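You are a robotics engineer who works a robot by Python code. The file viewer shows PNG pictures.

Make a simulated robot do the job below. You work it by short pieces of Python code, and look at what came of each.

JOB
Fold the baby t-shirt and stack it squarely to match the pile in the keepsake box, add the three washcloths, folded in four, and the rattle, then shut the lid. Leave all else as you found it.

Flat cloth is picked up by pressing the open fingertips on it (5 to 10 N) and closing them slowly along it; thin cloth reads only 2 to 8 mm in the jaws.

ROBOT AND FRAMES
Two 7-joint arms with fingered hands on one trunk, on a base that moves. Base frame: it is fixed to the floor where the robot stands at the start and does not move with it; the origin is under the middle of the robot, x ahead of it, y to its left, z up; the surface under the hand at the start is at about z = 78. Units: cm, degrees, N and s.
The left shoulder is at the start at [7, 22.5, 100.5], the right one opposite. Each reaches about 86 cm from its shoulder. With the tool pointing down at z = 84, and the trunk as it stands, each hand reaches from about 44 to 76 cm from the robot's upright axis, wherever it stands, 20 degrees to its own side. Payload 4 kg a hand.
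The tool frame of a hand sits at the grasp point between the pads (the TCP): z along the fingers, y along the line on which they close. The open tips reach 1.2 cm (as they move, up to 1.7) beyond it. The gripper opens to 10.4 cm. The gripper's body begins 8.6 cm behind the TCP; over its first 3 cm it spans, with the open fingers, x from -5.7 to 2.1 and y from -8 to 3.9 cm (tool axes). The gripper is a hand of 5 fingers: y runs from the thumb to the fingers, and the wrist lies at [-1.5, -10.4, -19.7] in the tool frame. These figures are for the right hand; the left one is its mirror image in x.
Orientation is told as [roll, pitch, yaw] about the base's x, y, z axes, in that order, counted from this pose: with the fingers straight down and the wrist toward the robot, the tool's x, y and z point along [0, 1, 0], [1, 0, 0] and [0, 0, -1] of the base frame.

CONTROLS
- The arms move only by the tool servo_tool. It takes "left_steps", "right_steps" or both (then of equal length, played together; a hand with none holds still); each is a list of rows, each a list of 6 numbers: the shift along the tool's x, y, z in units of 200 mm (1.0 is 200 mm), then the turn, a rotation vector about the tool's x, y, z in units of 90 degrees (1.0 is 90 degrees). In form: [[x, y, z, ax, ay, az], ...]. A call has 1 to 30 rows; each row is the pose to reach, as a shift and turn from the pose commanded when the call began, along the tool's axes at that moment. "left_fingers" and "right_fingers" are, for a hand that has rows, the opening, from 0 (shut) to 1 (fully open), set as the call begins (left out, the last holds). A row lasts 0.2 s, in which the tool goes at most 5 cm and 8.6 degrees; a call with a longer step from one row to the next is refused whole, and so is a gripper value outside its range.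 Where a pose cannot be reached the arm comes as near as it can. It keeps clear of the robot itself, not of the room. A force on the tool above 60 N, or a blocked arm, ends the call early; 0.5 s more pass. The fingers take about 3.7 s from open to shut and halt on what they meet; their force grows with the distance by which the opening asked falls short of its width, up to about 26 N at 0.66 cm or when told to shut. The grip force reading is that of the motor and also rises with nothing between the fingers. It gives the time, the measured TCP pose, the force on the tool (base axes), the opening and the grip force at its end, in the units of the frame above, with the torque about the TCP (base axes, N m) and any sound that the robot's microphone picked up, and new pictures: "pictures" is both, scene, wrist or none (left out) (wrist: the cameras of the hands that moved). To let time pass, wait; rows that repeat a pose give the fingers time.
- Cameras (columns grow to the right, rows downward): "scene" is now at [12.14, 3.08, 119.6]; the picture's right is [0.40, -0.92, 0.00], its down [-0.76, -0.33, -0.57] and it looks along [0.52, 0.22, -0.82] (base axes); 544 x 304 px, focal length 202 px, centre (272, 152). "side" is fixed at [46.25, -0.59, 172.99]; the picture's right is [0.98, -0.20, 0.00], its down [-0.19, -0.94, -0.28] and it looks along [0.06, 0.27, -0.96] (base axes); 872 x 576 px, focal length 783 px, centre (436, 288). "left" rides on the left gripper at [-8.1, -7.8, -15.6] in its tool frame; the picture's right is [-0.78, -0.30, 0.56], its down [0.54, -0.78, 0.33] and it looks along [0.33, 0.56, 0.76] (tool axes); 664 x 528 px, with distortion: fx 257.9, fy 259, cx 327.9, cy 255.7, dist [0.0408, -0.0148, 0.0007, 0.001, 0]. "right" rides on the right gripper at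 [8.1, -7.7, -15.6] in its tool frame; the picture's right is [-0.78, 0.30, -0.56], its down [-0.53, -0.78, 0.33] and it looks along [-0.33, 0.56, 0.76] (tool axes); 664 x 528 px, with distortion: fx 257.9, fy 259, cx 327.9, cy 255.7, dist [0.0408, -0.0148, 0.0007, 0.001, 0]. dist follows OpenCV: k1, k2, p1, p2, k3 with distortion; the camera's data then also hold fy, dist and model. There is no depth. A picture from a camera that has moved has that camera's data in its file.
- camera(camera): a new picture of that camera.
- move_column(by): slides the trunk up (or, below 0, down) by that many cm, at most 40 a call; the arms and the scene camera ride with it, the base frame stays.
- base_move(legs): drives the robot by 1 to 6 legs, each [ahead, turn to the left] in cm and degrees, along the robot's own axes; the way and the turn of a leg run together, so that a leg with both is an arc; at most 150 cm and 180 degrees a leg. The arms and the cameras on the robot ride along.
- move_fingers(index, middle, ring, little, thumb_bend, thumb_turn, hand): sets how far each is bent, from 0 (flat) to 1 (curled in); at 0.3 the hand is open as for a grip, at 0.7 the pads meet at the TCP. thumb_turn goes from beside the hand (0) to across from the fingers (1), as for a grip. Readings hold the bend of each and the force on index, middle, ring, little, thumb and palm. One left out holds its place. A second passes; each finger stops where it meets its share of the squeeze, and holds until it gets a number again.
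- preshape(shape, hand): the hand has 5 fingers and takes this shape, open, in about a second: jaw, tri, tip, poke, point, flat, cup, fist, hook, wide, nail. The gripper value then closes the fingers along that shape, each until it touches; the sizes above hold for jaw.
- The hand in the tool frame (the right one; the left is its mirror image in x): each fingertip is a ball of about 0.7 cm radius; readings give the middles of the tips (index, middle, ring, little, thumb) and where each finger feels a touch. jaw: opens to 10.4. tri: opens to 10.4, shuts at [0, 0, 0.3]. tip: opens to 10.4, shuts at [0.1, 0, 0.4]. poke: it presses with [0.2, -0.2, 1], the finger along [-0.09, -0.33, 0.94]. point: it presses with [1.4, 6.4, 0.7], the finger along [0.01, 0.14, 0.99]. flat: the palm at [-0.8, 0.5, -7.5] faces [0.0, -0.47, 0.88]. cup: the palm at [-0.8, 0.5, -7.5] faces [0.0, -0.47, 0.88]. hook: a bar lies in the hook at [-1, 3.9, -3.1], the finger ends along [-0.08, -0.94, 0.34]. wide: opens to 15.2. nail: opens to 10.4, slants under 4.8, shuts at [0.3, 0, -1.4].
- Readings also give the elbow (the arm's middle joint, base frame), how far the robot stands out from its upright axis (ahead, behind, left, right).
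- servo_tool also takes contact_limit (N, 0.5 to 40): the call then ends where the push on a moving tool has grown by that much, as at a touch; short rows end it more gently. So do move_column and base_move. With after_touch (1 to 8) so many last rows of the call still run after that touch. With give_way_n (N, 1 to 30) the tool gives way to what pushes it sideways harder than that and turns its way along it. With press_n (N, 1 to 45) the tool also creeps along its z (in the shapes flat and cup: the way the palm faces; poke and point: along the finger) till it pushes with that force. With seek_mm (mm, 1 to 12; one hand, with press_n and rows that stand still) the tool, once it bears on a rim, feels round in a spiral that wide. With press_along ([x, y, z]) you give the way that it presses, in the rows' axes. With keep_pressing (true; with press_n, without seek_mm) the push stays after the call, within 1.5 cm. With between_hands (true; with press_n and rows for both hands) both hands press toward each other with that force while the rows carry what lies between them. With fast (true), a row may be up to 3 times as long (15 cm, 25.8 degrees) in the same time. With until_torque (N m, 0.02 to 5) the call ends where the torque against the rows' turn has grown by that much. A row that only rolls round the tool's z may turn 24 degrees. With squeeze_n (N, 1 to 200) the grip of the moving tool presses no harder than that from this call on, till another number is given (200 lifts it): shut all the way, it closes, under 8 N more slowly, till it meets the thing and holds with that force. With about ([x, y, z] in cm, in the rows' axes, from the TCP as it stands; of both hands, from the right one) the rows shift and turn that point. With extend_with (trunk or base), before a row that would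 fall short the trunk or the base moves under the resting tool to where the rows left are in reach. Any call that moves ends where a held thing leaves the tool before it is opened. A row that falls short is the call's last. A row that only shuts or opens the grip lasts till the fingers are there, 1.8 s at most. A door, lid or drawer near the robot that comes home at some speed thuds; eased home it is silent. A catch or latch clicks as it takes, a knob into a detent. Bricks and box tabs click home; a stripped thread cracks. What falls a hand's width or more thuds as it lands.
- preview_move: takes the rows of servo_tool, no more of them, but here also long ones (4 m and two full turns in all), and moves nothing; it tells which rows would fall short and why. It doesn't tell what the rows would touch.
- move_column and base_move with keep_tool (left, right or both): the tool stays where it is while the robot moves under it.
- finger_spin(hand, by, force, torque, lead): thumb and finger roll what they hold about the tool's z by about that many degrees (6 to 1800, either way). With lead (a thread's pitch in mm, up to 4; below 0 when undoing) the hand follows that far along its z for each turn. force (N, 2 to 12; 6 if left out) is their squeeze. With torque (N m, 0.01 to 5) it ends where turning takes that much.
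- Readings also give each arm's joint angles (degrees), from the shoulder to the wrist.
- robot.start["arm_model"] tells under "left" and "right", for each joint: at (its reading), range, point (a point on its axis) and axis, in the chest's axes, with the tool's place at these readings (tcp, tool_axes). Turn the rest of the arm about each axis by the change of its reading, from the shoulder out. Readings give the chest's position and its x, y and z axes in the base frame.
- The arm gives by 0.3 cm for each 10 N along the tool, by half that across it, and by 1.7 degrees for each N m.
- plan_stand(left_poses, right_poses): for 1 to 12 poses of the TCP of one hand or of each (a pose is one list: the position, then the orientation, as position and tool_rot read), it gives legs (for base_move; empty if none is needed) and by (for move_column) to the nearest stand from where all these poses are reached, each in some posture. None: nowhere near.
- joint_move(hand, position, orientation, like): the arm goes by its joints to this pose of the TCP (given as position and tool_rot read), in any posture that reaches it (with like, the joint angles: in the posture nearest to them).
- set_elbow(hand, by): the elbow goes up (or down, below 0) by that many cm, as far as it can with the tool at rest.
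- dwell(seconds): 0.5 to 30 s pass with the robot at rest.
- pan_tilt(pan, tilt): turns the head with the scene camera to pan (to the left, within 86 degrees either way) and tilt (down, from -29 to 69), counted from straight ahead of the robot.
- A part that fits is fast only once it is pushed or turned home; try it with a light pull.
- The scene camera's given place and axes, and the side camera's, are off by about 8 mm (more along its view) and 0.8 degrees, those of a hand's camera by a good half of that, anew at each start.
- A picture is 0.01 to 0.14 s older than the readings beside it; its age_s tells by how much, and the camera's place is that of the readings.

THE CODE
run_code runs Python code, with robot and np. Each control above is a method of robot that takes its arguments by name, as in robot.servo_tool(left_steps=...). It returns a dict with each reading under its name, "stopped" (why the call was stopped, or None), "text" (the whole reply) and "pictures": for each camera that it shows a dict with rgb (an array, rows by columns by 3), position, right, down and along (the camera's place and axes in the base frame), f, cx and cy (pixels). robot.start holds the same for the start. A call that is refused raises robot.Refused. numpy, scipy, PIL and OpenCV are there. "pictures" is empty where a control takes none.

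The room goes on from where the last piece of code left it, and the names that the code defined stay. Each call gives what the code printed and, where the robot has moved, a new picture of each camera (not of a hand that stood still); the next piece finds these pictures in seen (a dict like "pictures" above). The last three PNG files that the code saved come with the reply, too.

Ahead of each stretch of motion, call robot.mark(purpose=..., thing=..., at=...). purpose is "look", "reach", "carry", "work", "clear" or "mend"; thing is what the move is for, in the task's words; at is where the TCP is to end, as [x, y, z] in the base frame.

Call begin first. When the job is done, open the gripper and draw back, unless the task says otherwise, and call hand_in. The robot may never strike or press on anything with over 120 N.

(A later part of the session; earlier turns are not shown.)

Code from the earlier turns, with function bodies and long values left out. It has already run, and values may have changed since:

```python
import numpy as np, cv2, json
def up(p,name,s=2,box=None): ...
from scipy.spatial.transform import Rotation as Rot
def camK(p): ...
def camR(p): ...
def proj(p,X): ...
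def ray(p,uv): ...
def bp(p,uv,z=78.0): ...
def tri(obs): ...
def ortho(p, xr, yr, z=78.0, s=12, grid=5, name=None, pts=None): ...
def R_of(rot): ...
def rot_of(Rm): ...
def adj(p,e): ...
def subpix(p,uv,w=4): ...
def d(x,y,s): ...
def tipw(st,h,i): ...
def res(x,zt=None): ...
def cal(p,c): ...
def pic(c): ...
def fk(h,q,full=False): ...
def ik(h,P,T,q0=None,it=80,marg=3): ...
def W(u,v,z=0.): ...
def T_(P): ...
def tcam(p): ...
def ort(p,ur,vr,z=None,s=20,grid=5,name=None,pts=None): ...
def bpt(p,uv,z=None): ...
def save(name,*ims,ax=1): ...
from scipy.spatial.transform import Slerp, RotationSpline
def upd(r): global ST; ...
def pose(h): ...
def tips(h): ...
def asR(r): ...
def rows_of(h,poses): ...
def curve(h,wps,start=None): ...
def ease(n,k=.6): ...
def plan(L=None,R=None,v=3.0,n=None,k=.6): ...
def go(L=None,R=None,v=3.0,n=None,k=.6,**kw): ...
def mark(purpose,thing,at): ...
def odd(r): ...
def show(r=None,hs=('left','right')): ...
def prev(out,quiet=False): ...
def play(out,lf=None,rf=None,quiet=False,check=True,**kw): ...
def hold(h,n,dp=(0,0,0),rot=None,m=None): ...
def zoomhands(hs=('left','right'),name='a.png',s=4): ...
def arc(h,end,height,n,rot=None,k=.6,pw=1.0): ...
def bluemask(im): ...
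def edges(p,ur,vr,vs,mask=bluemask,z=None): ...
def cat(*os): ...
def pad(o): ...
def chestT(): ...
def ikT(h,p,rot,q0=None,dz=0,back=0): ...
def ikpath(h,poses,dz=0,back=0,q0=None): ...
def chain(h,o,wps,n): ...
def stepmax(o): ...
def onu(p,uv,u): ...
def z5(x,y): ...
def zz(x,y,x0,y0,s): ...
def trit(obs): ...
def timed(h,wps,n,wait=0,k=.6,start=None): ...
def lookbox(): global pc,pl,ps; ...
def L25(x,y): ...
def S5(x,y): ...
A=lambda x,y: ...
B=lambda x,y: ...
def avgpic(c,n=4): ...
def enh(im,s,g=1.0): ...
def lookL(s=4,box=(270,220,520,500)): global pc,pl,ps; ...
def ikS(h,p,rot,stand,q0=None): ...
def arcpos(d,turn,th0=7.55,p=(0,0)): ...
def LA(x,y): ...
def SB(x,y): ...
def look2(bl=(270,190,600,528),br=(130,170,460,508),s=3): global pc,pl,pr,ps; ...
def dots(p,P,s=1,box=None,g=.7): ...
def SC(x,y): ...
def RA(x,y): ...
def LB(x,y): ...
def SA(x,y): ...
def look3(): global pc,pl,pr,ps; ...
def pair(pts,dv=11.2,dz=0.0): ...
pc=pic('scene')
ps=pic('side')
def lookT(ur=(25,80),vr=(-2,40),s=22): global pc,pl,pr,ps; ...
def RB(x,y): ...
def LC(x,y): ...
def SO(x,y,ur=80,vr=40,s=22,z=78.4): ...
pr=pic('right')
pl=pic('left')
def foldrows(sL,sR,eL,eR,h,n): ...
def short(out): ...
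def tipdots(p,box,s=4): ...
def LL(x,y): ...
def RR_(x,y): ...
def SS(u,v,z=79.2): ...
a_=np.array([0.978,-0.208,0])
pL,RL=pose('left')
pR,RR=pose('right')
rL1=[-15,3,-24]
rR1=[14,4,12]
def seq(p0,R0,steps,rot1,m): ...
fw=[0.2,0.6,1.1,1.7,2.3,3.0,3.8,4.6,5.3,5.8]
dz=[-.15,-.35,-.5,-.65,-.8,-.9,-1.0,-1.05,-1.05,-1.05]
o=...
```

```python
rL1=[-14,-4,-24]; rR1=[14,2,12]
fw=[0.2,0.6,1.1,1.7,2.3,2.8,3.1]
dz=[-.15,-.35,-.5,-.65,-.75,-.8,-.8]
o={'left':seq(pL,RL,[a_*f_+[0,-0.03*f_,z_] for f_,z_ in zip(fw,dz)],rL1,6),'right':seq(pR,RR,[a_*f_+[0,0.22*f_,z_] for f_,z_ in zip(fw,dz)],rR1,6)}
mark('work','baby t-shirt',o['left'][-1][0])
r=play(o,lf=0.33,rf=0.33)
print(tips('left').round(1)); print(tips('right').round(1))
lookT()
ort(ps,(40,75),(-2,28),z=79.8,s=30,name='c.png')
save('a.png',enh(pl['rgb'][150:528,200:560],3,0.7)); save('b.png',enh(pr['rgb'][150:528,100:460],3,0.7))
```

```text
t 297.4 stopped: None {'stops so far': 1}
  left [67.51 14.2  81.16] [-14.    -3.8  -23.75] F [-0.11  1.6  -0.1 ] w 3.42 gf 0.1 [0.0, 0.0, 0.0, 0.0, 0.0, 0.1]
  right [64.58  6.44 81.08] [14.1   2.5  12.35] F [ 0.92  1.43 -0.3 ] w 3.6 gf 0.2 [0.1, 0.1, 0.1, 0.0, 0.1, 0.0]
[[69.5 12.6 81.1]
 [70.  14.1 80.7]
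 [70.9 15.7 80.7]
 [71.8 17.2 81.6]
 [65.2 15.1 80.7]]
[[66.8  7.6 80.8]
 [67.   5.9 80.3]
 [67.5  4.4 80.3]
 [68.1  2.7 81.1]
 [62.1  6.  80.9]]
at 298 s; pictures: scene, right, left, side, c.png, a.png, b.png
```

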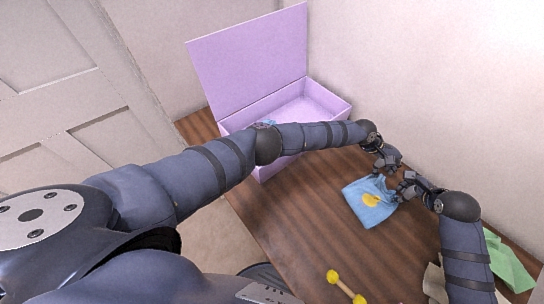

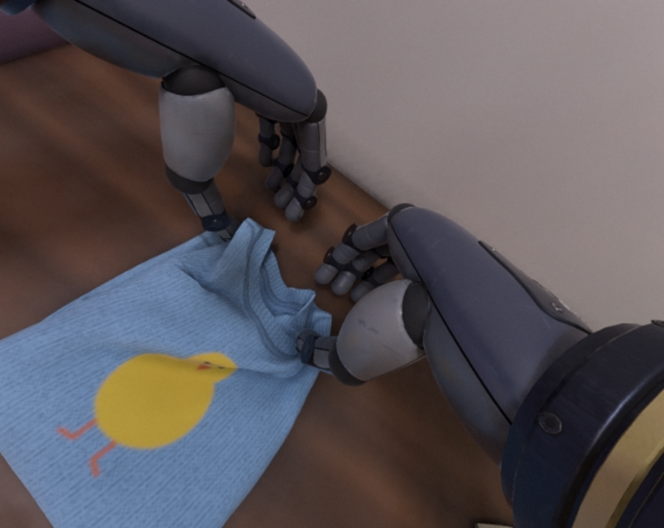

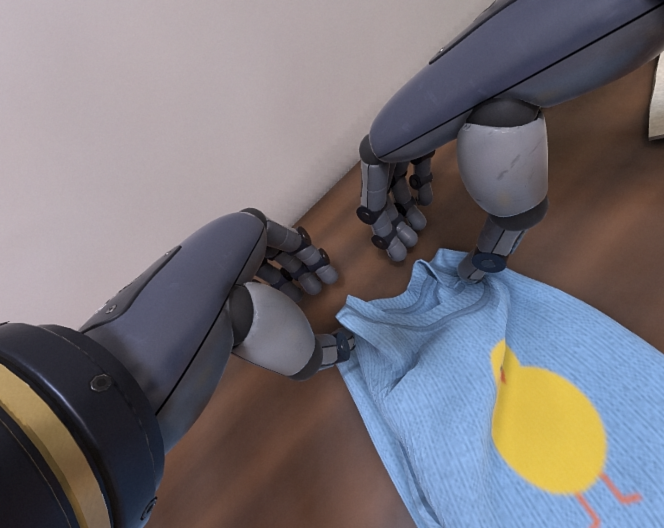

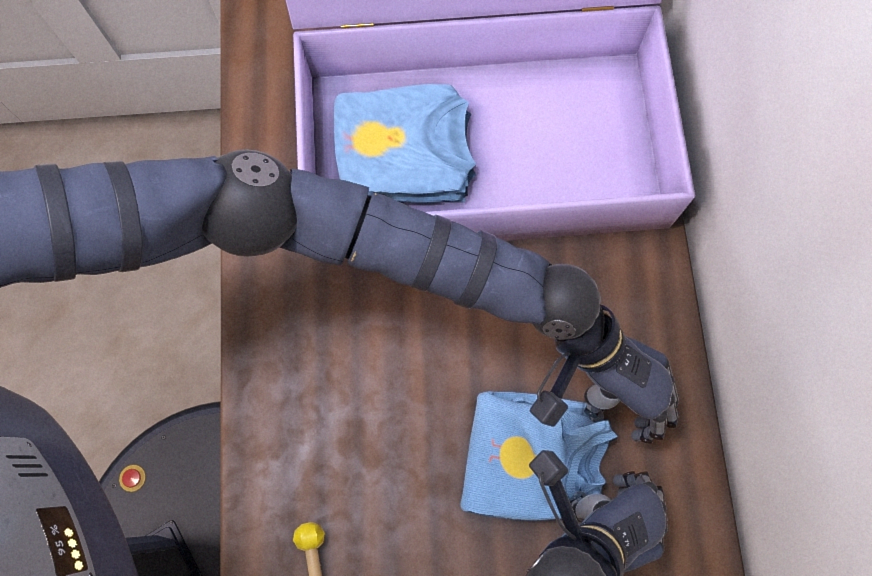

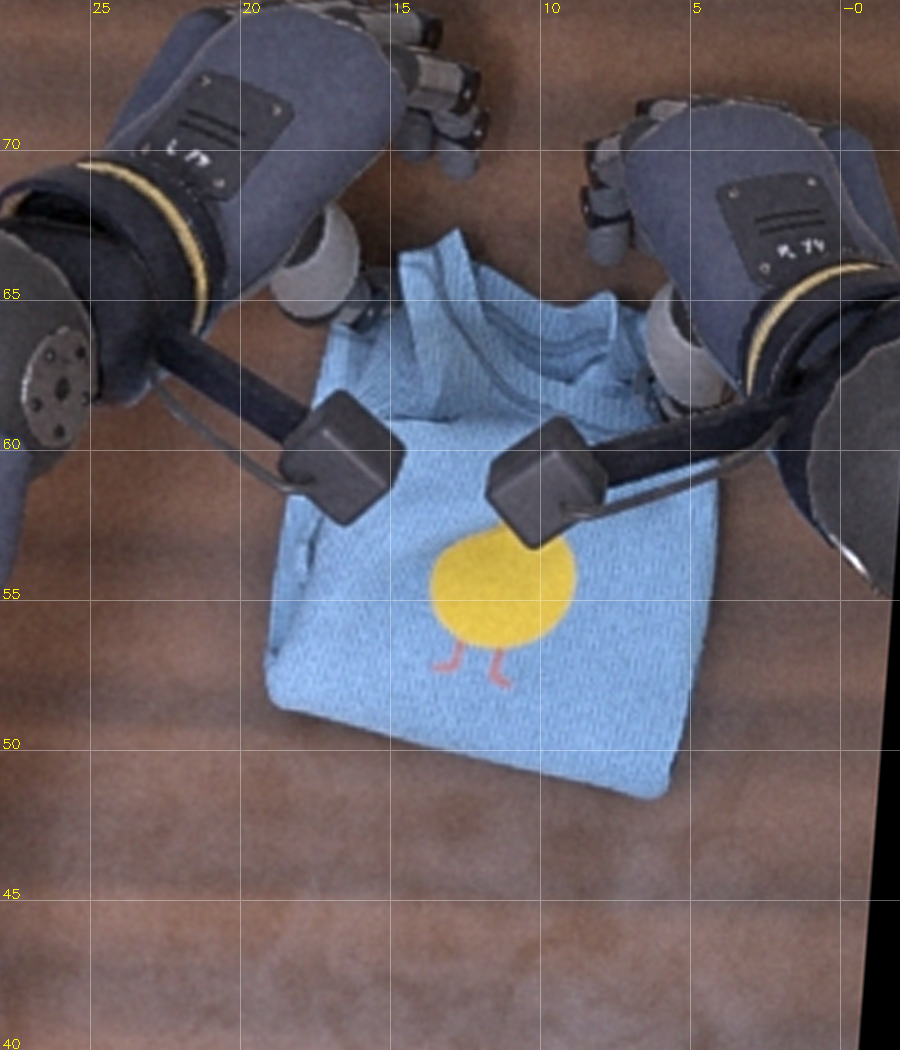

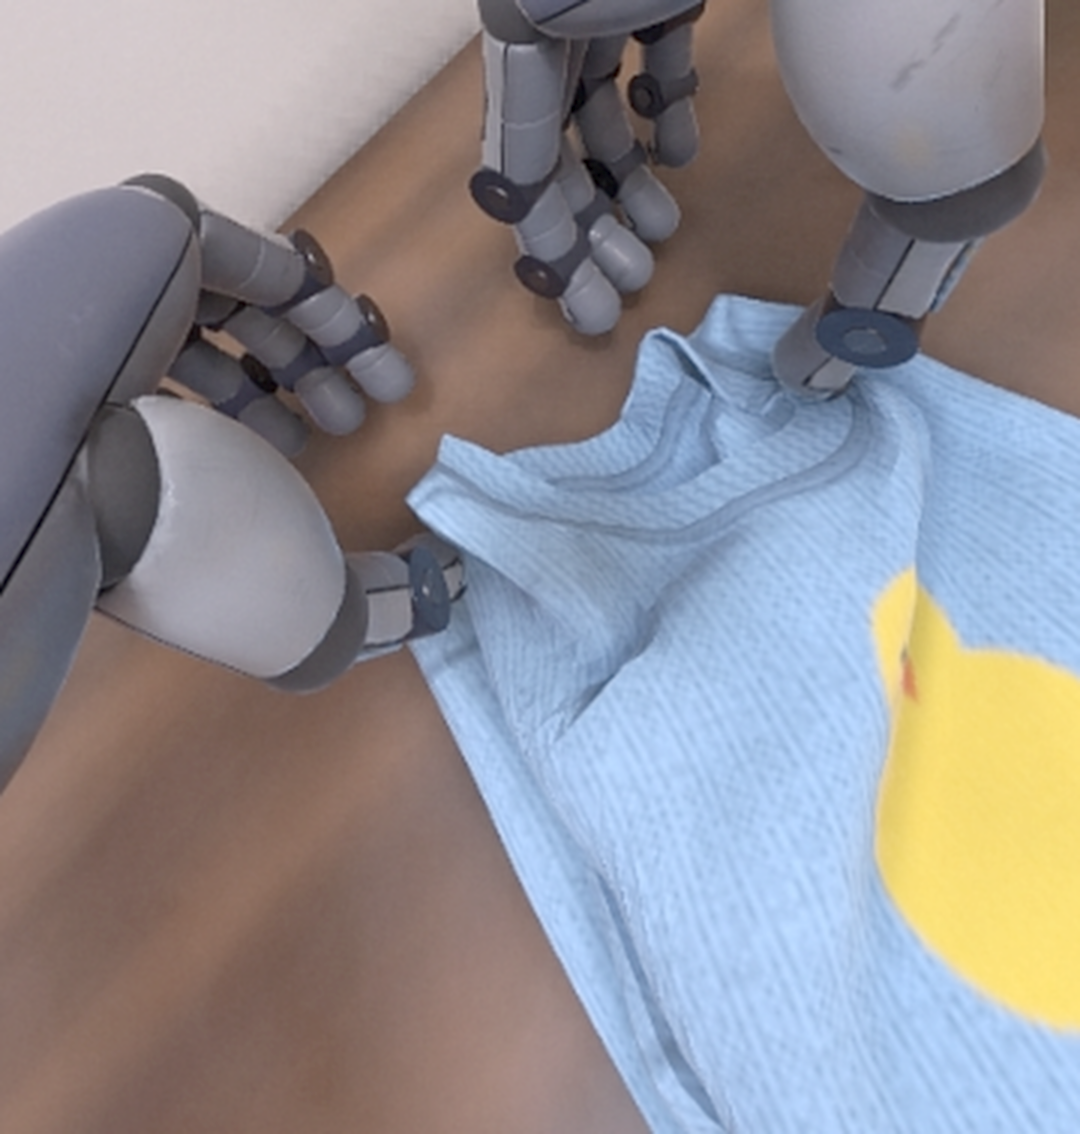

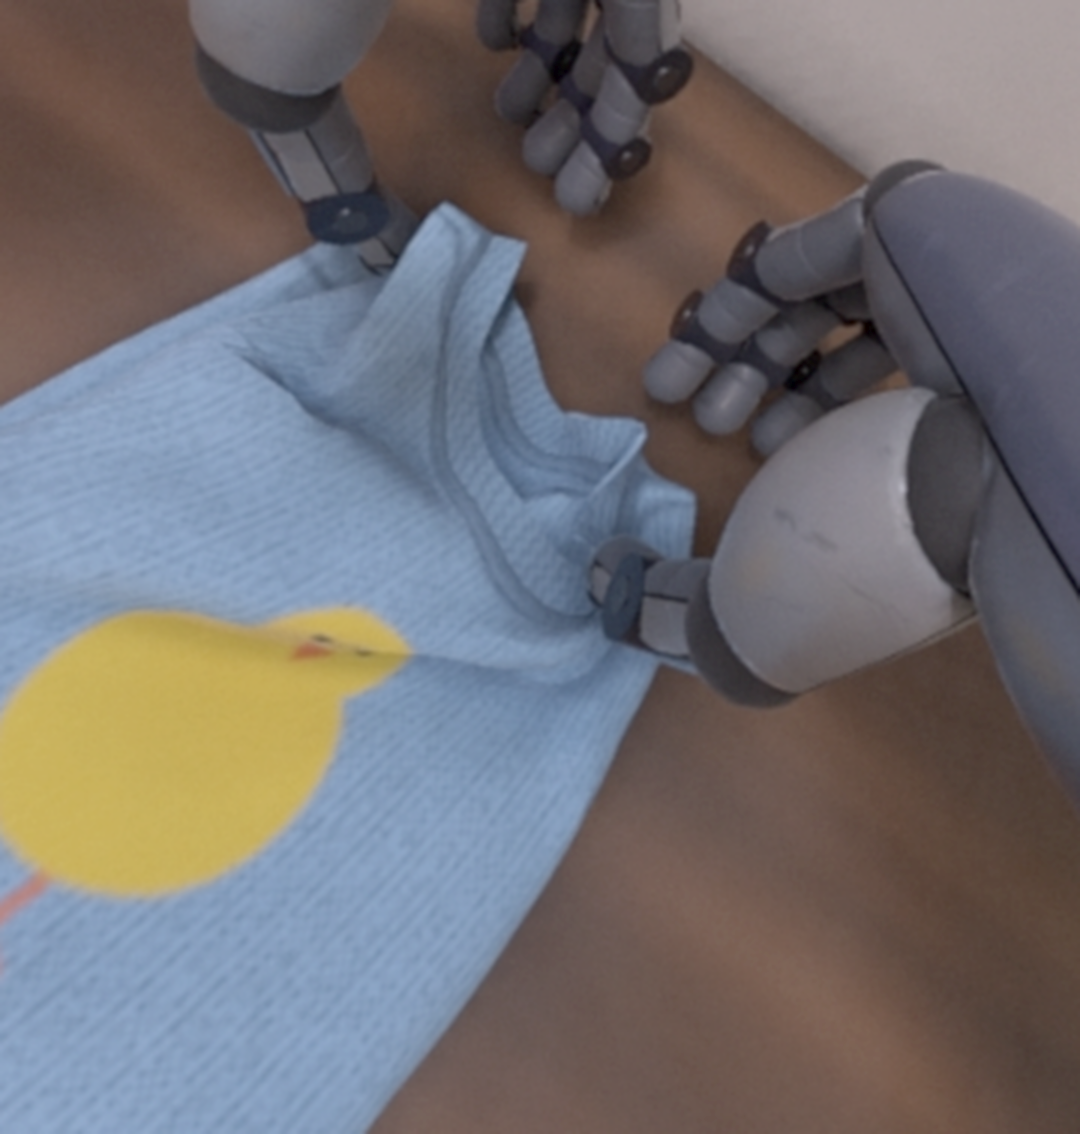

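```python
def hand_sph(h,op=0.0):
    g=op*5.2
    S_=[]
    def cap(a,b,r0,r1,n=4):
        for t in np.linspace(0,1,n): S_.append([*(np.array(a)*(1-t)+np.array(b)*t),r0*(1-t)+r1*t])
    for tip,mx,mz in (((0.6,0.7+g,0.4),1.3,-8.0),((-1.1,0.7+g,0.4),-0.8,-8.3),((-2.7,0.8+g,0),-2.9,-8.0),((-4.2,1+g*.9,-1.2),-4.8,-7.6)):
        pip=((tip[0]+mx)/2,2.9+g*.6,(tip[2]+mz)/2)
        cap(tip,pip,.75,1.0); cap(pip,(mx,2.9,mz),1.0,1.15)
        cap((mx,2.9,mz),(mx*.7-.5,-4,-14.5),1.2,1.9)
    cap((0,-.8-g,.3),(0,-2.8-g*.6,-3.5),.75,1.1); cap((0,-2.8-g*.6,-3.5),(0,-3.8,-9),1.7,2.1)
    cap((-1.5,-5.5,-14.5),(-1.5,-10.4,-19.7),3.7,4.3)
    cap((2,-7.5,-16.5),(8.1,-7.7,-15.8),.9,.9); S_.append([8.1,-8.0,-16.0,2.0])
    S_=np.array(S_)
    if h=='left': S_[:,0]*=-1
    return S_
def hs(h,p,rot,op=0):
    S_=hand_sph(h,op); return np.array(p,float)+S_[:,:3]@asR(rot).T,S_[:,3]
WALLS=[((32.4,38.6,78),(78.3,39.6,88.2)),((32.4,63.6,78),(78.3,64.6,88.2)),((32.4,38.6,78),(33.4,64.6,88.2)),((77.3,38.6,78),(78.3,64.6,88.2)),((80,-100,0),(90,200,300))]
def box_clear(P,r_,lid=True):
    c=1e9
    for lo,hi in WALLS:
        c=min(c,(np.linalg.norm(np.maximum(np.maximum(np.array(lo)-P,P-np.array(hi)),0),axis=1)-r_).min())
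    if lid:
        m=(P[:,2]>87)&(P[:,2]<120)&(P[:,0]>29)
        if m.any(): c=min(c,((63.9+(P[m,2]-88.2)*0.144-P[m,1])-r_[m]).min())
    return c
def hh_clear(a,b): return (np.linalg.norm(a[0][:,None]-b[0][None],axis=2)-a[1][:,None]-b[1][None]).min()
# calibrate on the last fold pose (cameras nearly touching)
print('fold end',hh_clear(hs('left',(64.44,14.94,82),[-17.2,14.9,-20.25]),hs('right',(61.58,6.5,82),[15.7,20.1,12])))
cT,AT=chestT(); print(T_(cT))
shL=np.array([2.5,25.3,122.5]); shR=np.array([23.3,-14.6,122.5])
pLb=(49.3,57.0,83.6); pRb=(48.2,47.6,83.6)
res=[]
for yl in (-30,-20,-10,0):
  for pl_ in (-10,0,10,20):
    for rl in (0,-8):
      a=hs('left',pLb,[rl,pl_,yl],0.3); ca=box_clear(*a)
      if ca<0.4: continue
      for yr in (20,30,40,50,60):
        for pr_ in (-15,-5,5,15):
          for rr in (0,8,16):
            b=hs('right',pRb,[rr,pr_,yr],0.3); cb=box_clear(*b)
            if cb<0.4: continue
            c=hh_clear(a,b); wr=np.array(pRb)+asR([rr,pr_,yr])@np.array([-1.5,-10.4,-19.7])
            if c>0.8: res.append((abs(yl)+abs(yr),rl,pl_,yl,rr,pr_,yr,round(ca,1),round(cb,1),round(c,1),round(np.linalg.norm(wr-shR),1)))
res.sort()
for x in res[:45]: print(x)
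```

```text
fold end -0.2320699397087398
[  6.73   2.09 122.59]
(20, 0, -10, 0, 8, 15, 20, np.float64(1.1), np.float64(3.1), np.float64(2.5), np.float64(63.0))
(20, 0, -10, 0, 16, 15, 20, np.float64(1.1), np.float64(2.0), np.float64(3.2), np.float64(61.2))
(20, 0, 0, 0, 8, -15, 20, np.float64(1.1), np.float64(2.7), np.float64(2.4), np.float64(59.1))
(20, 0, 0, 0, 16, -15, 20, np.float64(1.1), np.float64(1.7), np.float64(2.3), np.float64(57.5))
(20, 0, 10, 0, 0, -15, 20, np.float64(1.0), np.float64(3.6), np.float64(2.5), np.float64(61.0))
(20, 0, 10, 0, 8, -15, 20, np.float64(1.0), np.float64(2.7), np.float64(3.2), np.float64(59.1))
(20, 0, 10, 0, 8, -5, 20, np.float64(1.0), np.float64(2.9), np.float64(1.7), np.float64(59.8))
(20, 0, 10, 0, 16, -15, 20, np.float64(1.0), np.float64(1.7), np.float64(4.4), np.float64(57.5))
(20, 0, 10, 0, 16, -5, 20, np.float64(1.0), np.float64(1.8), np.float64(2.2), np.float64(58.1))
(20, 0, 20, 0, 0, -15, 20, np.float64(0.9), np.float64(3.6), np.float64(4.1), np.float64(61.0))
(20, 0, 20, 0, 0, -5, 20, np.float64(0.9), np.float64(3.8), np.float64(2.3), np.float64(61.8))
(20, 0, 20, 0, 8, -15, 20, np.float64(0.9), np.float64(2.7), np.float64(4.4), np.float64(59.1))
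(20, 0, 20, 0, 8, -5, 20, np.float64(0.9), np.float64(2.9), np.float64(3.0), np.float64(59.8))
(20, 0, 20, 0, 8, 5, 20, np.float64(0.9), np.float64(3.0), np.float64(1.1), np.float64(61.1))
(20, 0, 20, 0, 16, -15, 20, np.float64(0.9), np.float64(1.7), np.float64(5.3), np.float64(57.5))
(20, 0, 20, 0, 16, -5, 20, np.float64(0.9), np.float64(1.8), np.float64(4.0), np.float64(58.1))
(20, 0, 20, 0, 16, 5, 20, np.float64(0.9), np.float64(1.9), np.float64(2.3), np.float64(59.4))
(30, 0, -10, -10, 0, 15, 20, np.float64(0.6), np.float64(4.2), np.float64(1.2), np.float64(65.0))
(30, 0, -10, -10, 8, 15, 20, np.float64(0.6), np.float64(3.1), np.float64(3.1), np.float64(63.0))
(30, 0, -10, -10, 16, 5, 20, np.float64(0.6), np.float64(1.9), np.float64(1.8), np.float64(59.4))
(30, 0, -10, -10, 16, 15, 20, np.float64(0.6), np.float64(2.0), np.float64(4.3), np.float64(61.2))
(30, 0, -10, 0, 0, -15, 30, np.float64(1.1), np.float64(3.5), np.float64(0.9), np.float64(59.2))
(30, 0, -10, 0, 8, 15, 30, np.float64(1.1), np.float64(4.2), np.float64(1.9), np.float64(62.9))
(30, 0, -10, 0, 16, -15, 30, np.float64(1.1), np.float64(1.8), np.float64(1.3), np.float64(56.4))
(30, 0, -10, 0, 16, 15, 30, np.float64(1.1), np.float64(3.2), np.float64(3.0), np.float64(61.5))
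(30, 0, 0, -10, 0, -15, 20, np.float64(1.5), np.float64(3.6), np.float64(2.0), np.float64(61.0))
(30, 0, 0, -10, 8, -15, 20, np.float64(1.5), np.float64(2.7), np.float64(1.7), np.float64(59.1))
(30, 0, 0, -10, 16, -15, 20, np.float64(1.5), np.float64(1.7), np.float64(2.0), np.float64(57.5))
(30, 0, 0, -10, 16, 15, 20, np.float64(1.5), np.float64(2.0), np.float64(1.1), np.float64(61.2))
(30, 0, 0, 0, 0, -15, 30, np.float64(1.1), np.float64(3.5), np.float64(1.7), np.float64(59.2))
(30, 0, 0, 0, 8, -15, 30, np.float64(1.1), np.float64(2.6), np.float64(3.1), np.float64(57.7))
(30, 0, 0, 0, 16, -15, 30, np.float64(1.1), np.float64(1.8), np.float64(3.1), np.float64(56.4))
(30, 0, 10, -10, 0, -15, 20, np.float64(1.8), np.float64(3.6), np.float64(2.6), np.float64(61.0))
(30, 0, 10, -10, 0, -5, 20, np.float64(1.8), np.float64(3.8), np.float64(0.9), np.float64(61.8))
(30, 0, 10, -10, 8, -15, 20, np.float64(1.8), np.float64(2.7), np.float64(3.9), np.float64(59.1))
(30, 0, 10, -10, 8, -5, 20, np.float64(1.8), np.float64(2.9), np.float64(1.6), np.float64(59.8))
(30, 0, 10, -10, 16, -15, 20, np.float64(1.8), np.float64(1.7), np.float64(4.4), np.float64(57.5))
(30, 0, 10, -10, 16, -5, 20, np.float64(1.8), np.float64(1.8), np.float64(1.3), np.float64(58.1))
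(30, 0, 10, 0, 0, -15, 30, np.float64(1.0), np.float64(3.5), np.float64(2.8), np.float64(59.2))
(30, 0, 10, 0, 0, -5, 30, np.float64(1.0), np.float64(4.1), np.float64(0.9), np.float64(60.4))
(30, 0, 10, 0, 8, -15, 30, np.float64(1.0), np.float64(2.6), np.float64(3.7), np.float64(57.7))
(30, 0, 10, 0, 8, -5, 30, np.float64(1.0), np.float64(3.4), np.float64(2.3), np.float64(58.8))
(30, 0, 10, 0, 16, -15, 30, np.float64(1.0), np.float64(1.8), np.float64(4.9), np.float64(56.4))
(30, 0, 10, 0, 16, -5, 30, np.float64(1.0), np.float64(2.5), np.float64(2.7), np.float64(57.5))
(30, 0, 20, -10, 0, -15, 20, np.float64(1.8), np.float64(3.6), np.float64(3.6), np.float64(61.0))
at 298 s; pictures: none, as the robot has not moved
```

```python
Fc=np.array([50.1,12.4]); th=np.radians(-11); ab=np.array([np.cos(th),np.sin(th)]); nb=np.array([-np.sin(th),np.cos(th)])
def Bp(al,la,z): return np.array([*(Fc+al*ab+la*nb),z])
def e_(y): return np.array([np.cos(np.radians(y)),np.sin(np.radians(y)),0])
thL=Bp(12.3,5.2,80); thR=Bp(11.2,-4.7,80)
print(thL,thR)
for rl,rr in (([-11,9,-20],[13,9,12]),([-11,9,-22],[14,7,14]),([-12,10,-20],[15,6,12]),([-8,10,-24],[12,7,16])):
    oL=thL+2.9*e_(rl[2]); oR=thR+3.0*e_(rr[2]); cL=thL+.7*e_(rl[2]); cR=thR+.7*e_(rr[2])
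    print(rl,rr,hh_clear(hs('left',oL,rl,.43),hs('right',oR,rr,.45)).round(2),hh_clear(hs('left',cL,rl),hs('right',cR,rr)).round(2))
rl,rr=[-11,9,-22],[14,7,14]
oL=thL+2.9*e_(rl[2]); oR=thR+3.0*e_(rr[2]); cL=thL+.7*e_(rl[2]); cR=thR+.7*e_(rr[2])
print(oL,oR,cL,cR)
# bundle frame -> pose of both hands
def both(Fx,head,z,al,rL,rR):
    t=np.radians(head); a=np.array([np.cos(t),np.sin(t)]); n=np.array([-np.sin(t),np.cos(t)]); c=np.array(Fx)
    return (np.array([*(c+(al+.45)*a+4.9*n),z]),asR(rL)),(np.array([*(c+(al-.45)*a-4.6*n),z]),asR(rR))
seqs=[((oL+[0,0,2.5],asR(rl)),(oR+[0,0,2.5],asR(rr))),((oL,asR(rl)),(oR,asR(rr))),((cL,asR(rl)),(cR,asR(rr))),
 both(Fc,-11,86,9.5,[-8,5,-20],[14,-8,14]),both(Fc,-11,93,4,[-6,0,-18],[14,-18,14]),both((48,16),-9,100,1,[-4,-5,-16],[14,-25,15]),
 both((44,28),-5,104,1,[-2,-8,-12],[14,-28,18]),both((41,40),-2,104,1,[0,-8,-10],[14,-28,22]),both((38,50),0,103,1,[0,-8,-10],[14,-28,24]),both((37,52.2),0,99,1,[0,-6,-10],[14,-26,25]),
 both((37,52.2),0,95,2,[0,-3,-10],[14,-22,25]),both((37,52.2),0,91,7,[0,2,-10],[14,-18,25]),both((37,52.2),0,86,11,[0,6,-10],[14,-13,25]),both((37,52.2),0,83.8,12.4,[0,8,-10],[14,-11,25])]
t={'left':[s_[0] for s_ in seqs],'right':[s_[1] for s_ in seqs]}
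for s_ in seqs:
    a=hs('left',s_[0][0],rot_of(s_[0][1])); b=hs('right',s_[1][0],rot_of(s_[1][1]))
    print(s_[0][0].round(1),s_[1][0].round(1),round(hh_clear(a,b),1),round(box_clear(*a),1),round(box_clear(*b),1))
prev(t)
```

```text
[63.17 15.16 80.  ] [60.2   5.65 80.  ]
[-11, 9, -20] [13, 9, 12] -1.09 -0.05
[-11, 9, -22] [14, 7, 14] -0.23 0.95
[-12, 10, -20] [15, 6, 12] 0.45 1.45
[-8, 10, -24] [12, 7, 16] -0.92 0.15
[65.86 14.07 80.  ] [63.11  6.38 80.  ] [63.82 14.9  80.  ] [60.88  5.82 80.  ]
[65.9 14.1 82.5] [63.1  6.4 82.5] -0.2 7.0 10.6
[65.9 14.1 80. ] [63.1  6.4 80. ] -0.2 7.0 10.6
[63.8 14.9 80. ] [60.9  5.8 80. ] 0.9 9.1 12.8
[60.8 15.3 86. ] [58.1  6.2 86. ] 3.4 12.7 17.2
[55.4 16.4 93. ] [52.7  7.2 93. ] 4.7 18.5 23.3
[ 50.2  20.6 100. ] [ 47.8  11.4 100. ] 4.9 18.3 28.2
[ 45.9  32.8 104. ] [ 44.1  23.4 104. ] 4.5 15.4 20.7
[ 42.6  44.8 104. ] [ 41.4  35.4 104. ] 4.2 15.4 14.8
[ 39.4  54.9 103. ] [ 38.6  45.4 103. ] 4.3 6.3 14.1
[38.4 57.1 99. ] [37.6 47.6 99. ] 4.3 3.7 10.0
[39.4 57.1 95. ] [38.6 47.6 95. ] 3.8 3.0 7.0
[44.4 57.1 91. ] [43.6 47.6 91. ] 3.6 2.6 4.7
[48.4 57.1 86. ] [47.6 47.6 86. ] 3.0 1.8 3.2
[49.8 57.1 83.8] [49.  47.6 83.8] 2.9 1.6 2.4
right hand would fall short: row 6, 7 (row 6: joint 4 at its end (1 is at the shoulder); short by 7.6 cm and 6.0 degrees; the last pose is in reach with the trunk moved by -15.0 cm; with extend_with the robot looks for a place from which the rows are in reach)
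at 298 s; pictures: scene, side
```

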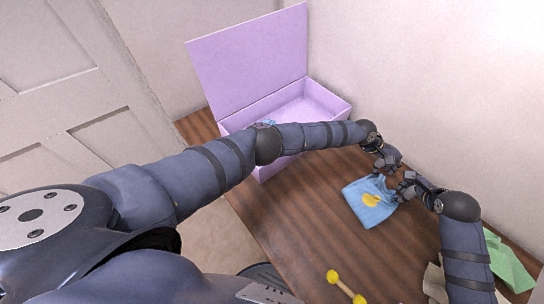

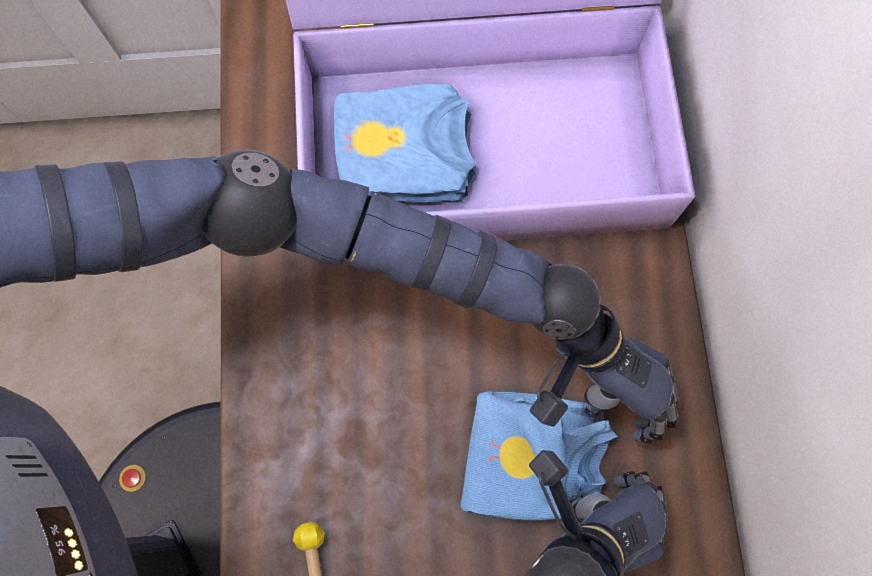

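```python
rl,rr=[-13,8,-20],[15,5,12]
oL=thL+3.0*e_(rl[2]); oR=thR+3.0*e_(rr[2]); cL=thL+.7*e_(rl[2]); cR=thR+.7*e_(rr[2])
print(hh_clear(hs('left',oL,rl,.45),hs('right',oR,rr,.45)))
def carry_seq():
    return [both(Fc,-11,85.5,10.5,[-9,4,-20],[15,-6,13]),both(Fc,-11,91.5,8,[-6,-2,-18],[14,-16,14]),both((54,16),-10,98,3.5,[-4,-8,-16],[14,-25,15]),
 both((54,27),-7,103.5,1,[-2,-10,-14],[14,-28,18]),both((48,40),-3,104,1,[0,-10,-11],[14,-30,22]),both((40,50),0,103,1,[0,-8,-10],[14,-28,24]),both((37,52.2),0,99,1,[0,-6,-10],[14,-26,25]),
 both((37,52.2),0,95,2,[0,-3,-10],[14,-22,25]),both((37,52.2),0,91,7,[0,2,-10],[14,-18,25]),both((37,52.2),0,86,11,[0,6,-10],[14,-13,25]),both((37,52.2),0,83.8,12.4,[0,8,-10],[14,-11,25])]
seqs=[((oL+[0,0,2.5],asR(rl)),(oR+[0,0,2.5],asR(rr))),((oL,asR(rl)),(oR,asR(rr))),((cL,asR(rl)),(cR,asR(rr)))]+carry_seq()
t={'left':[s_[0] for s_ in seqs],'right':[s_[1] for s_ in seqs]}
if prev(t):
    mark('reach','baby t-shirt',(oL[0],oL[1],80.8))
    o=plan(L=[((67.0,14.3,82.6),[-13.5,1,-22]),((oL[0],oL[1],82.4),rl),((oL[0],oL[1],80.9),rl)],R=[((64.2,6.3,82.5),[14.5,3,12]),((oR[0],oR[1],82.3),rr),((oR[0],oR[1],80.9),rr)],n=7)
    r=play(o,lf=0.45,rf=0.45)
    print(tips('left').round(1)); print(tips('right').round(1))
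    lookT()
    ort(ps,(40,75),(-2,28),z=79.8,s=30,name='c.png')
    save('a.png',enh(pl['rgb'][150:528,200:560],3,0.7)); save('b.png',enh(pr['rgb'][150:528,100:460],3,0.7))
```

```text
0.7591584409869663
every row is in reach
t 299.6 stopped: None {'stops so far': 1}
  left [65.97 14.17 80.93] [-12.9    7.8  -20.15] F [0.22 2.15 1.1 ] w 4.45 gf 0.1 [0.0, 0.0, 0.0, 0.0, 0.0, 0.1]
  right [63.18  6.34 80.95] [14.9   4.8  11.85] F [-0.68  1.32 -1.2 ] w 4.67 gf 0.1 [0.0, 0.0, 0.0, 0.1, 0.0, 0.0]
[[68.5 12.5 80.3]
 [69.  14.1 79.9]
 [69.7 15.7 79.9]
 [70.6 17.1 80.9]
 [63.  15.2 81.1]]
[[65.9  7.7 80.5]
 [66.2  6.  80. ]
 [66.7  4.4 80. ]
 [67.2  2.7 80.7]
 [60.1  5.8 80.9]]
at 300 s; pictures: scene, right, left, side, c.png, a.png, b.png
```

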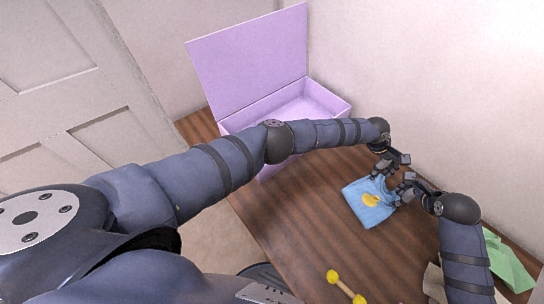

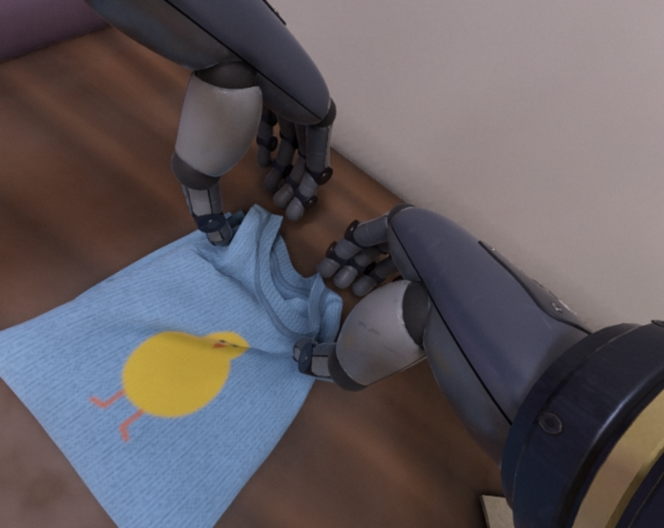

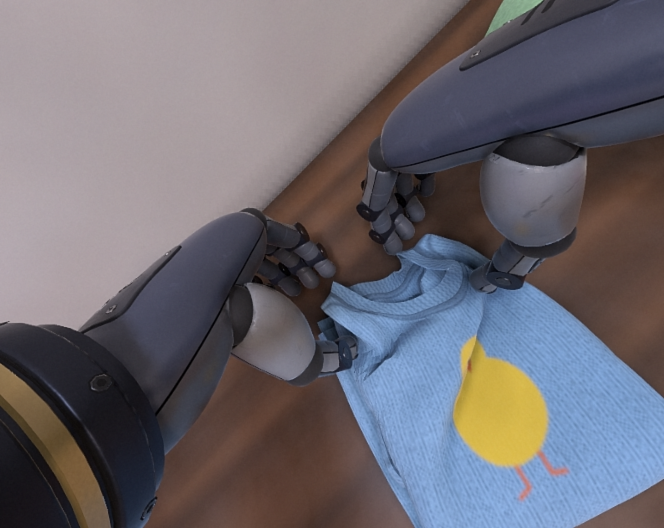

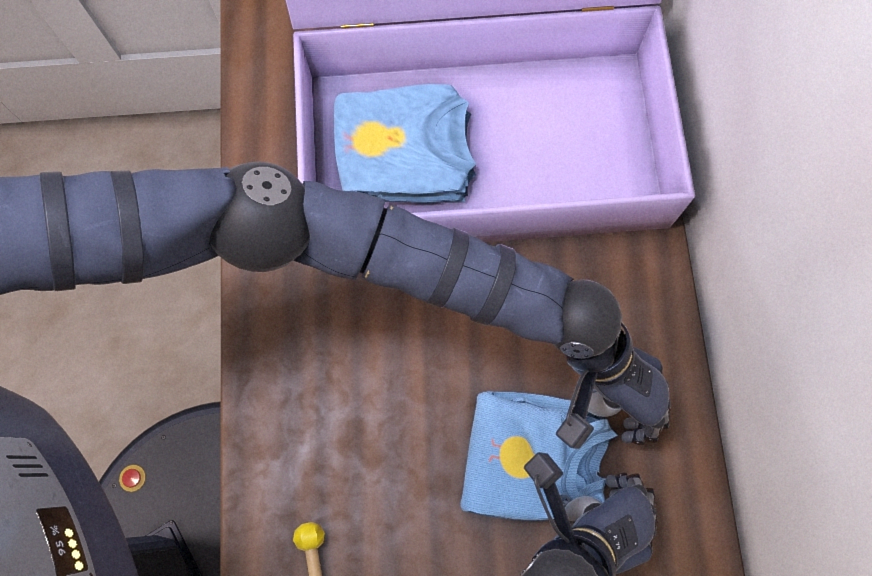

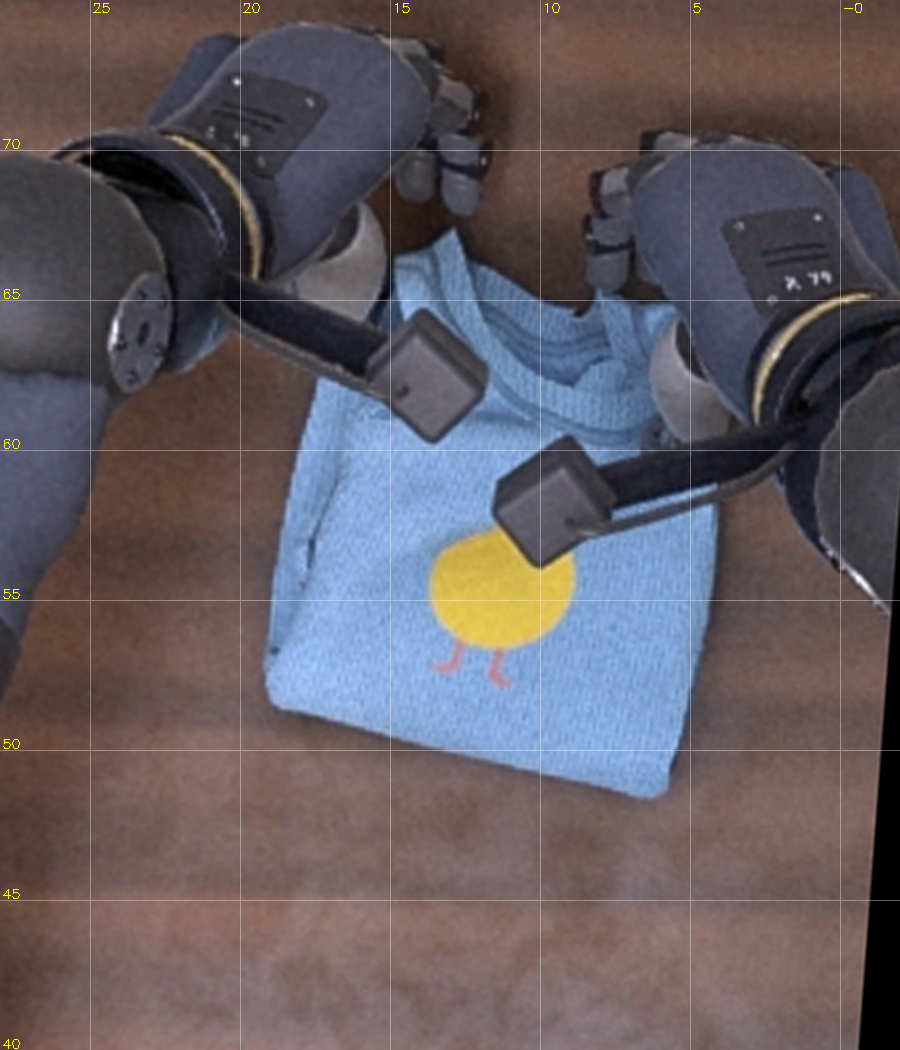

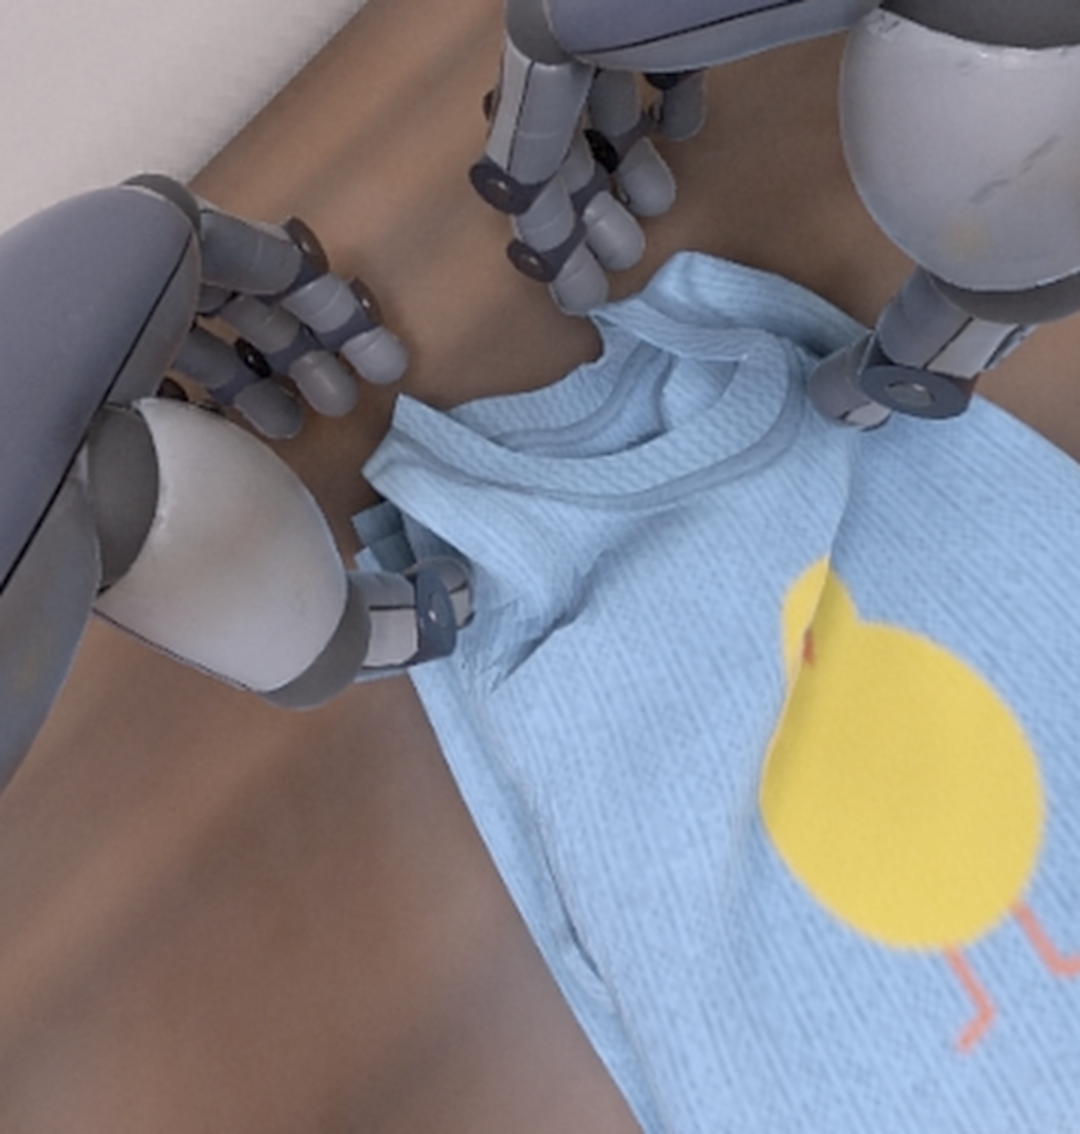

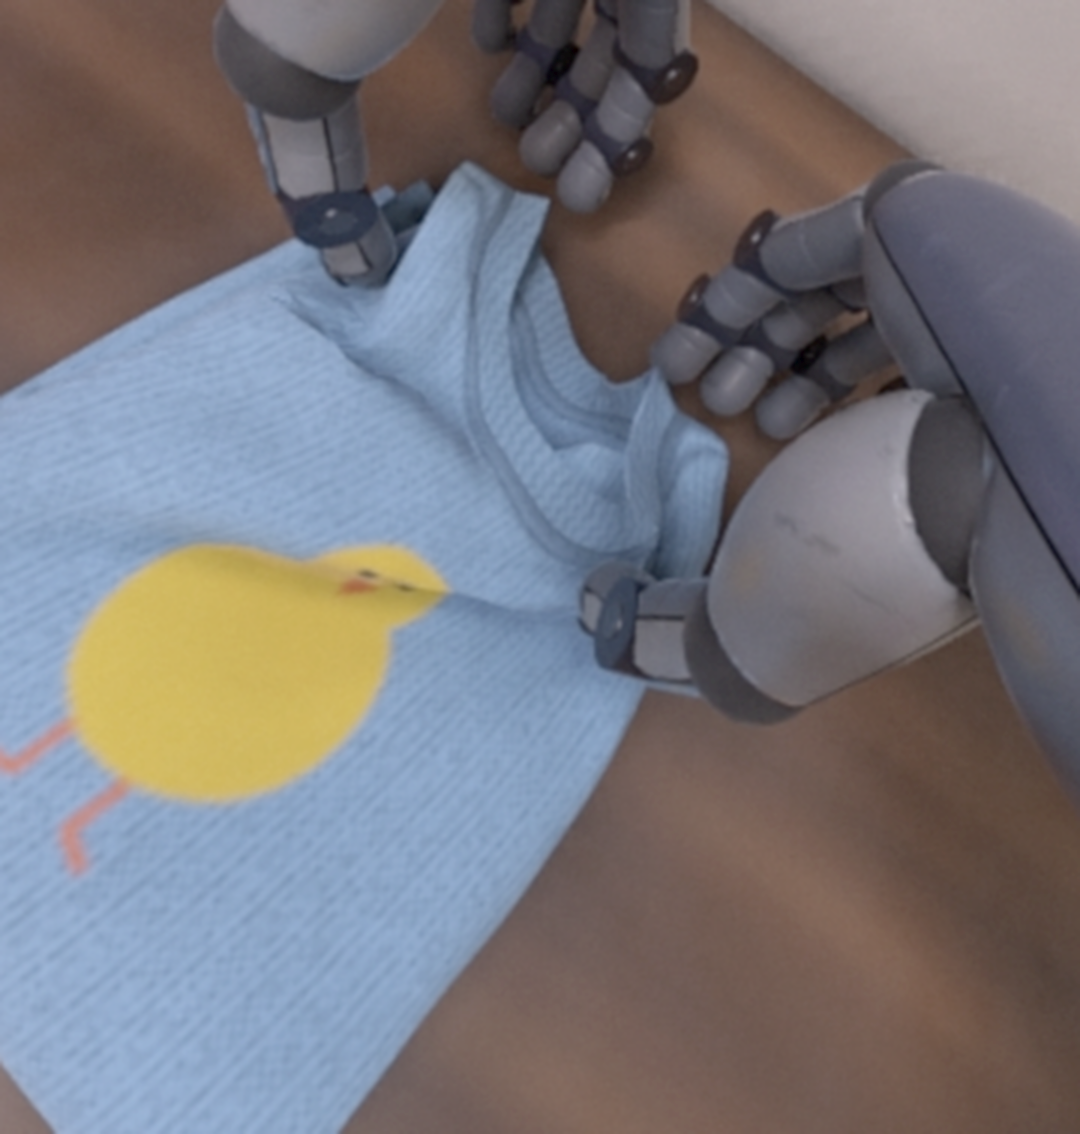

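```python
mark('reach','baby t-shirt',(63.8,14.7,79.7))
o={'left':hold('left',2,(0,-0.25,-0.8)),'right':hold('right',2,(0.15,-0.1,-0.8))}
r=play(o,quiet=True)
r=play({h:hold(h,4) for h in ('left','right')},press_n=6,check=False)
print(tips('left').round(1)); print(tips('right').round(1))
o={'left':hold('left',10,(*(-2.1*e_(-20))[:2],-0.3),m=8),'right':hold('right',10,(*(-2.1*e_(12))[:2],-0.2),m=8)}
r=play(o,lf=0,rf=0,check=False)
print(tips('left').round(1)); print(tips('right').round(1))
lookT()
ort(ps,(40,75),(-2,28),z=79.8,s=30,name='c.png')
save('a.png',enh(pl['rgb'][150:528,200:560],3,0.7)); save('b.png',enh(pr['rgb'][150:528,100:460],3,0.7))
```

```text
t 301.7 stopped: None {'stops so far': 1}
  left [65.83 13.77 79.74] [-12.7    7.5  -20.05] F [1.4  3.11 3.3 ] w 4.49 gf 0.0 [0.0, 0.8, 1.7, 0.0, 0.0, 0.0]
  right [63.26  6.38 79.76] [14.8   4.3  11.75] F [0.24 1.24 8.  ] w 4.66 gf 0.0 [0.1, 0.0, 5.2, 0.1, 0.1, 0.1]
[[68.3 12.1 79.2]
 [68.9 13.7 78.8]
 [69.6 15.3 78.8]
 [70.5 16.7 79.7]
 [62.9 14.8 79.9]]
[[66.   7.7 79.3]
 [66.3  6.  78.9]
 [66.7  4.4 78.8]
 [67.3  2.7 79.5]
 [60.1  5.8 79.6]]
t 304.2 stopped: None {'stops so far': 1}
  left [63.87 14.41 79.67] [-12.9    7.6  -20.15] F [0.14 2.74 4.9 ] w 0.0 gf 26.0 [0.0, 0.0, 0.0, 0.1, 0.0, 0.0]
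  right [61.29  6.02 79.65] [15.1   4.4  11.75] F [2.37 0.41 7.7 ] w 0.37 gf 13.8 [0.0, 0.1, 0.0, 0.1, 0.0, 0.1]
[[64.  13.6 79.3]
 [64.3 15.2 78.9]
 [64.7 16.9 79.1]
 [65.7 18.5 79.8]
 [62.9 14.7 79.4]]
[[61.8  6.8 79.3]
 [62.3  5.3 78.9]
 [62.   3.4 78.9]
 [62.3  1.7 79.6]
 [59.8  6.  79.6]]
at 305 s; pictures: scene, right, left, side, c.png, a.png, b.png
```

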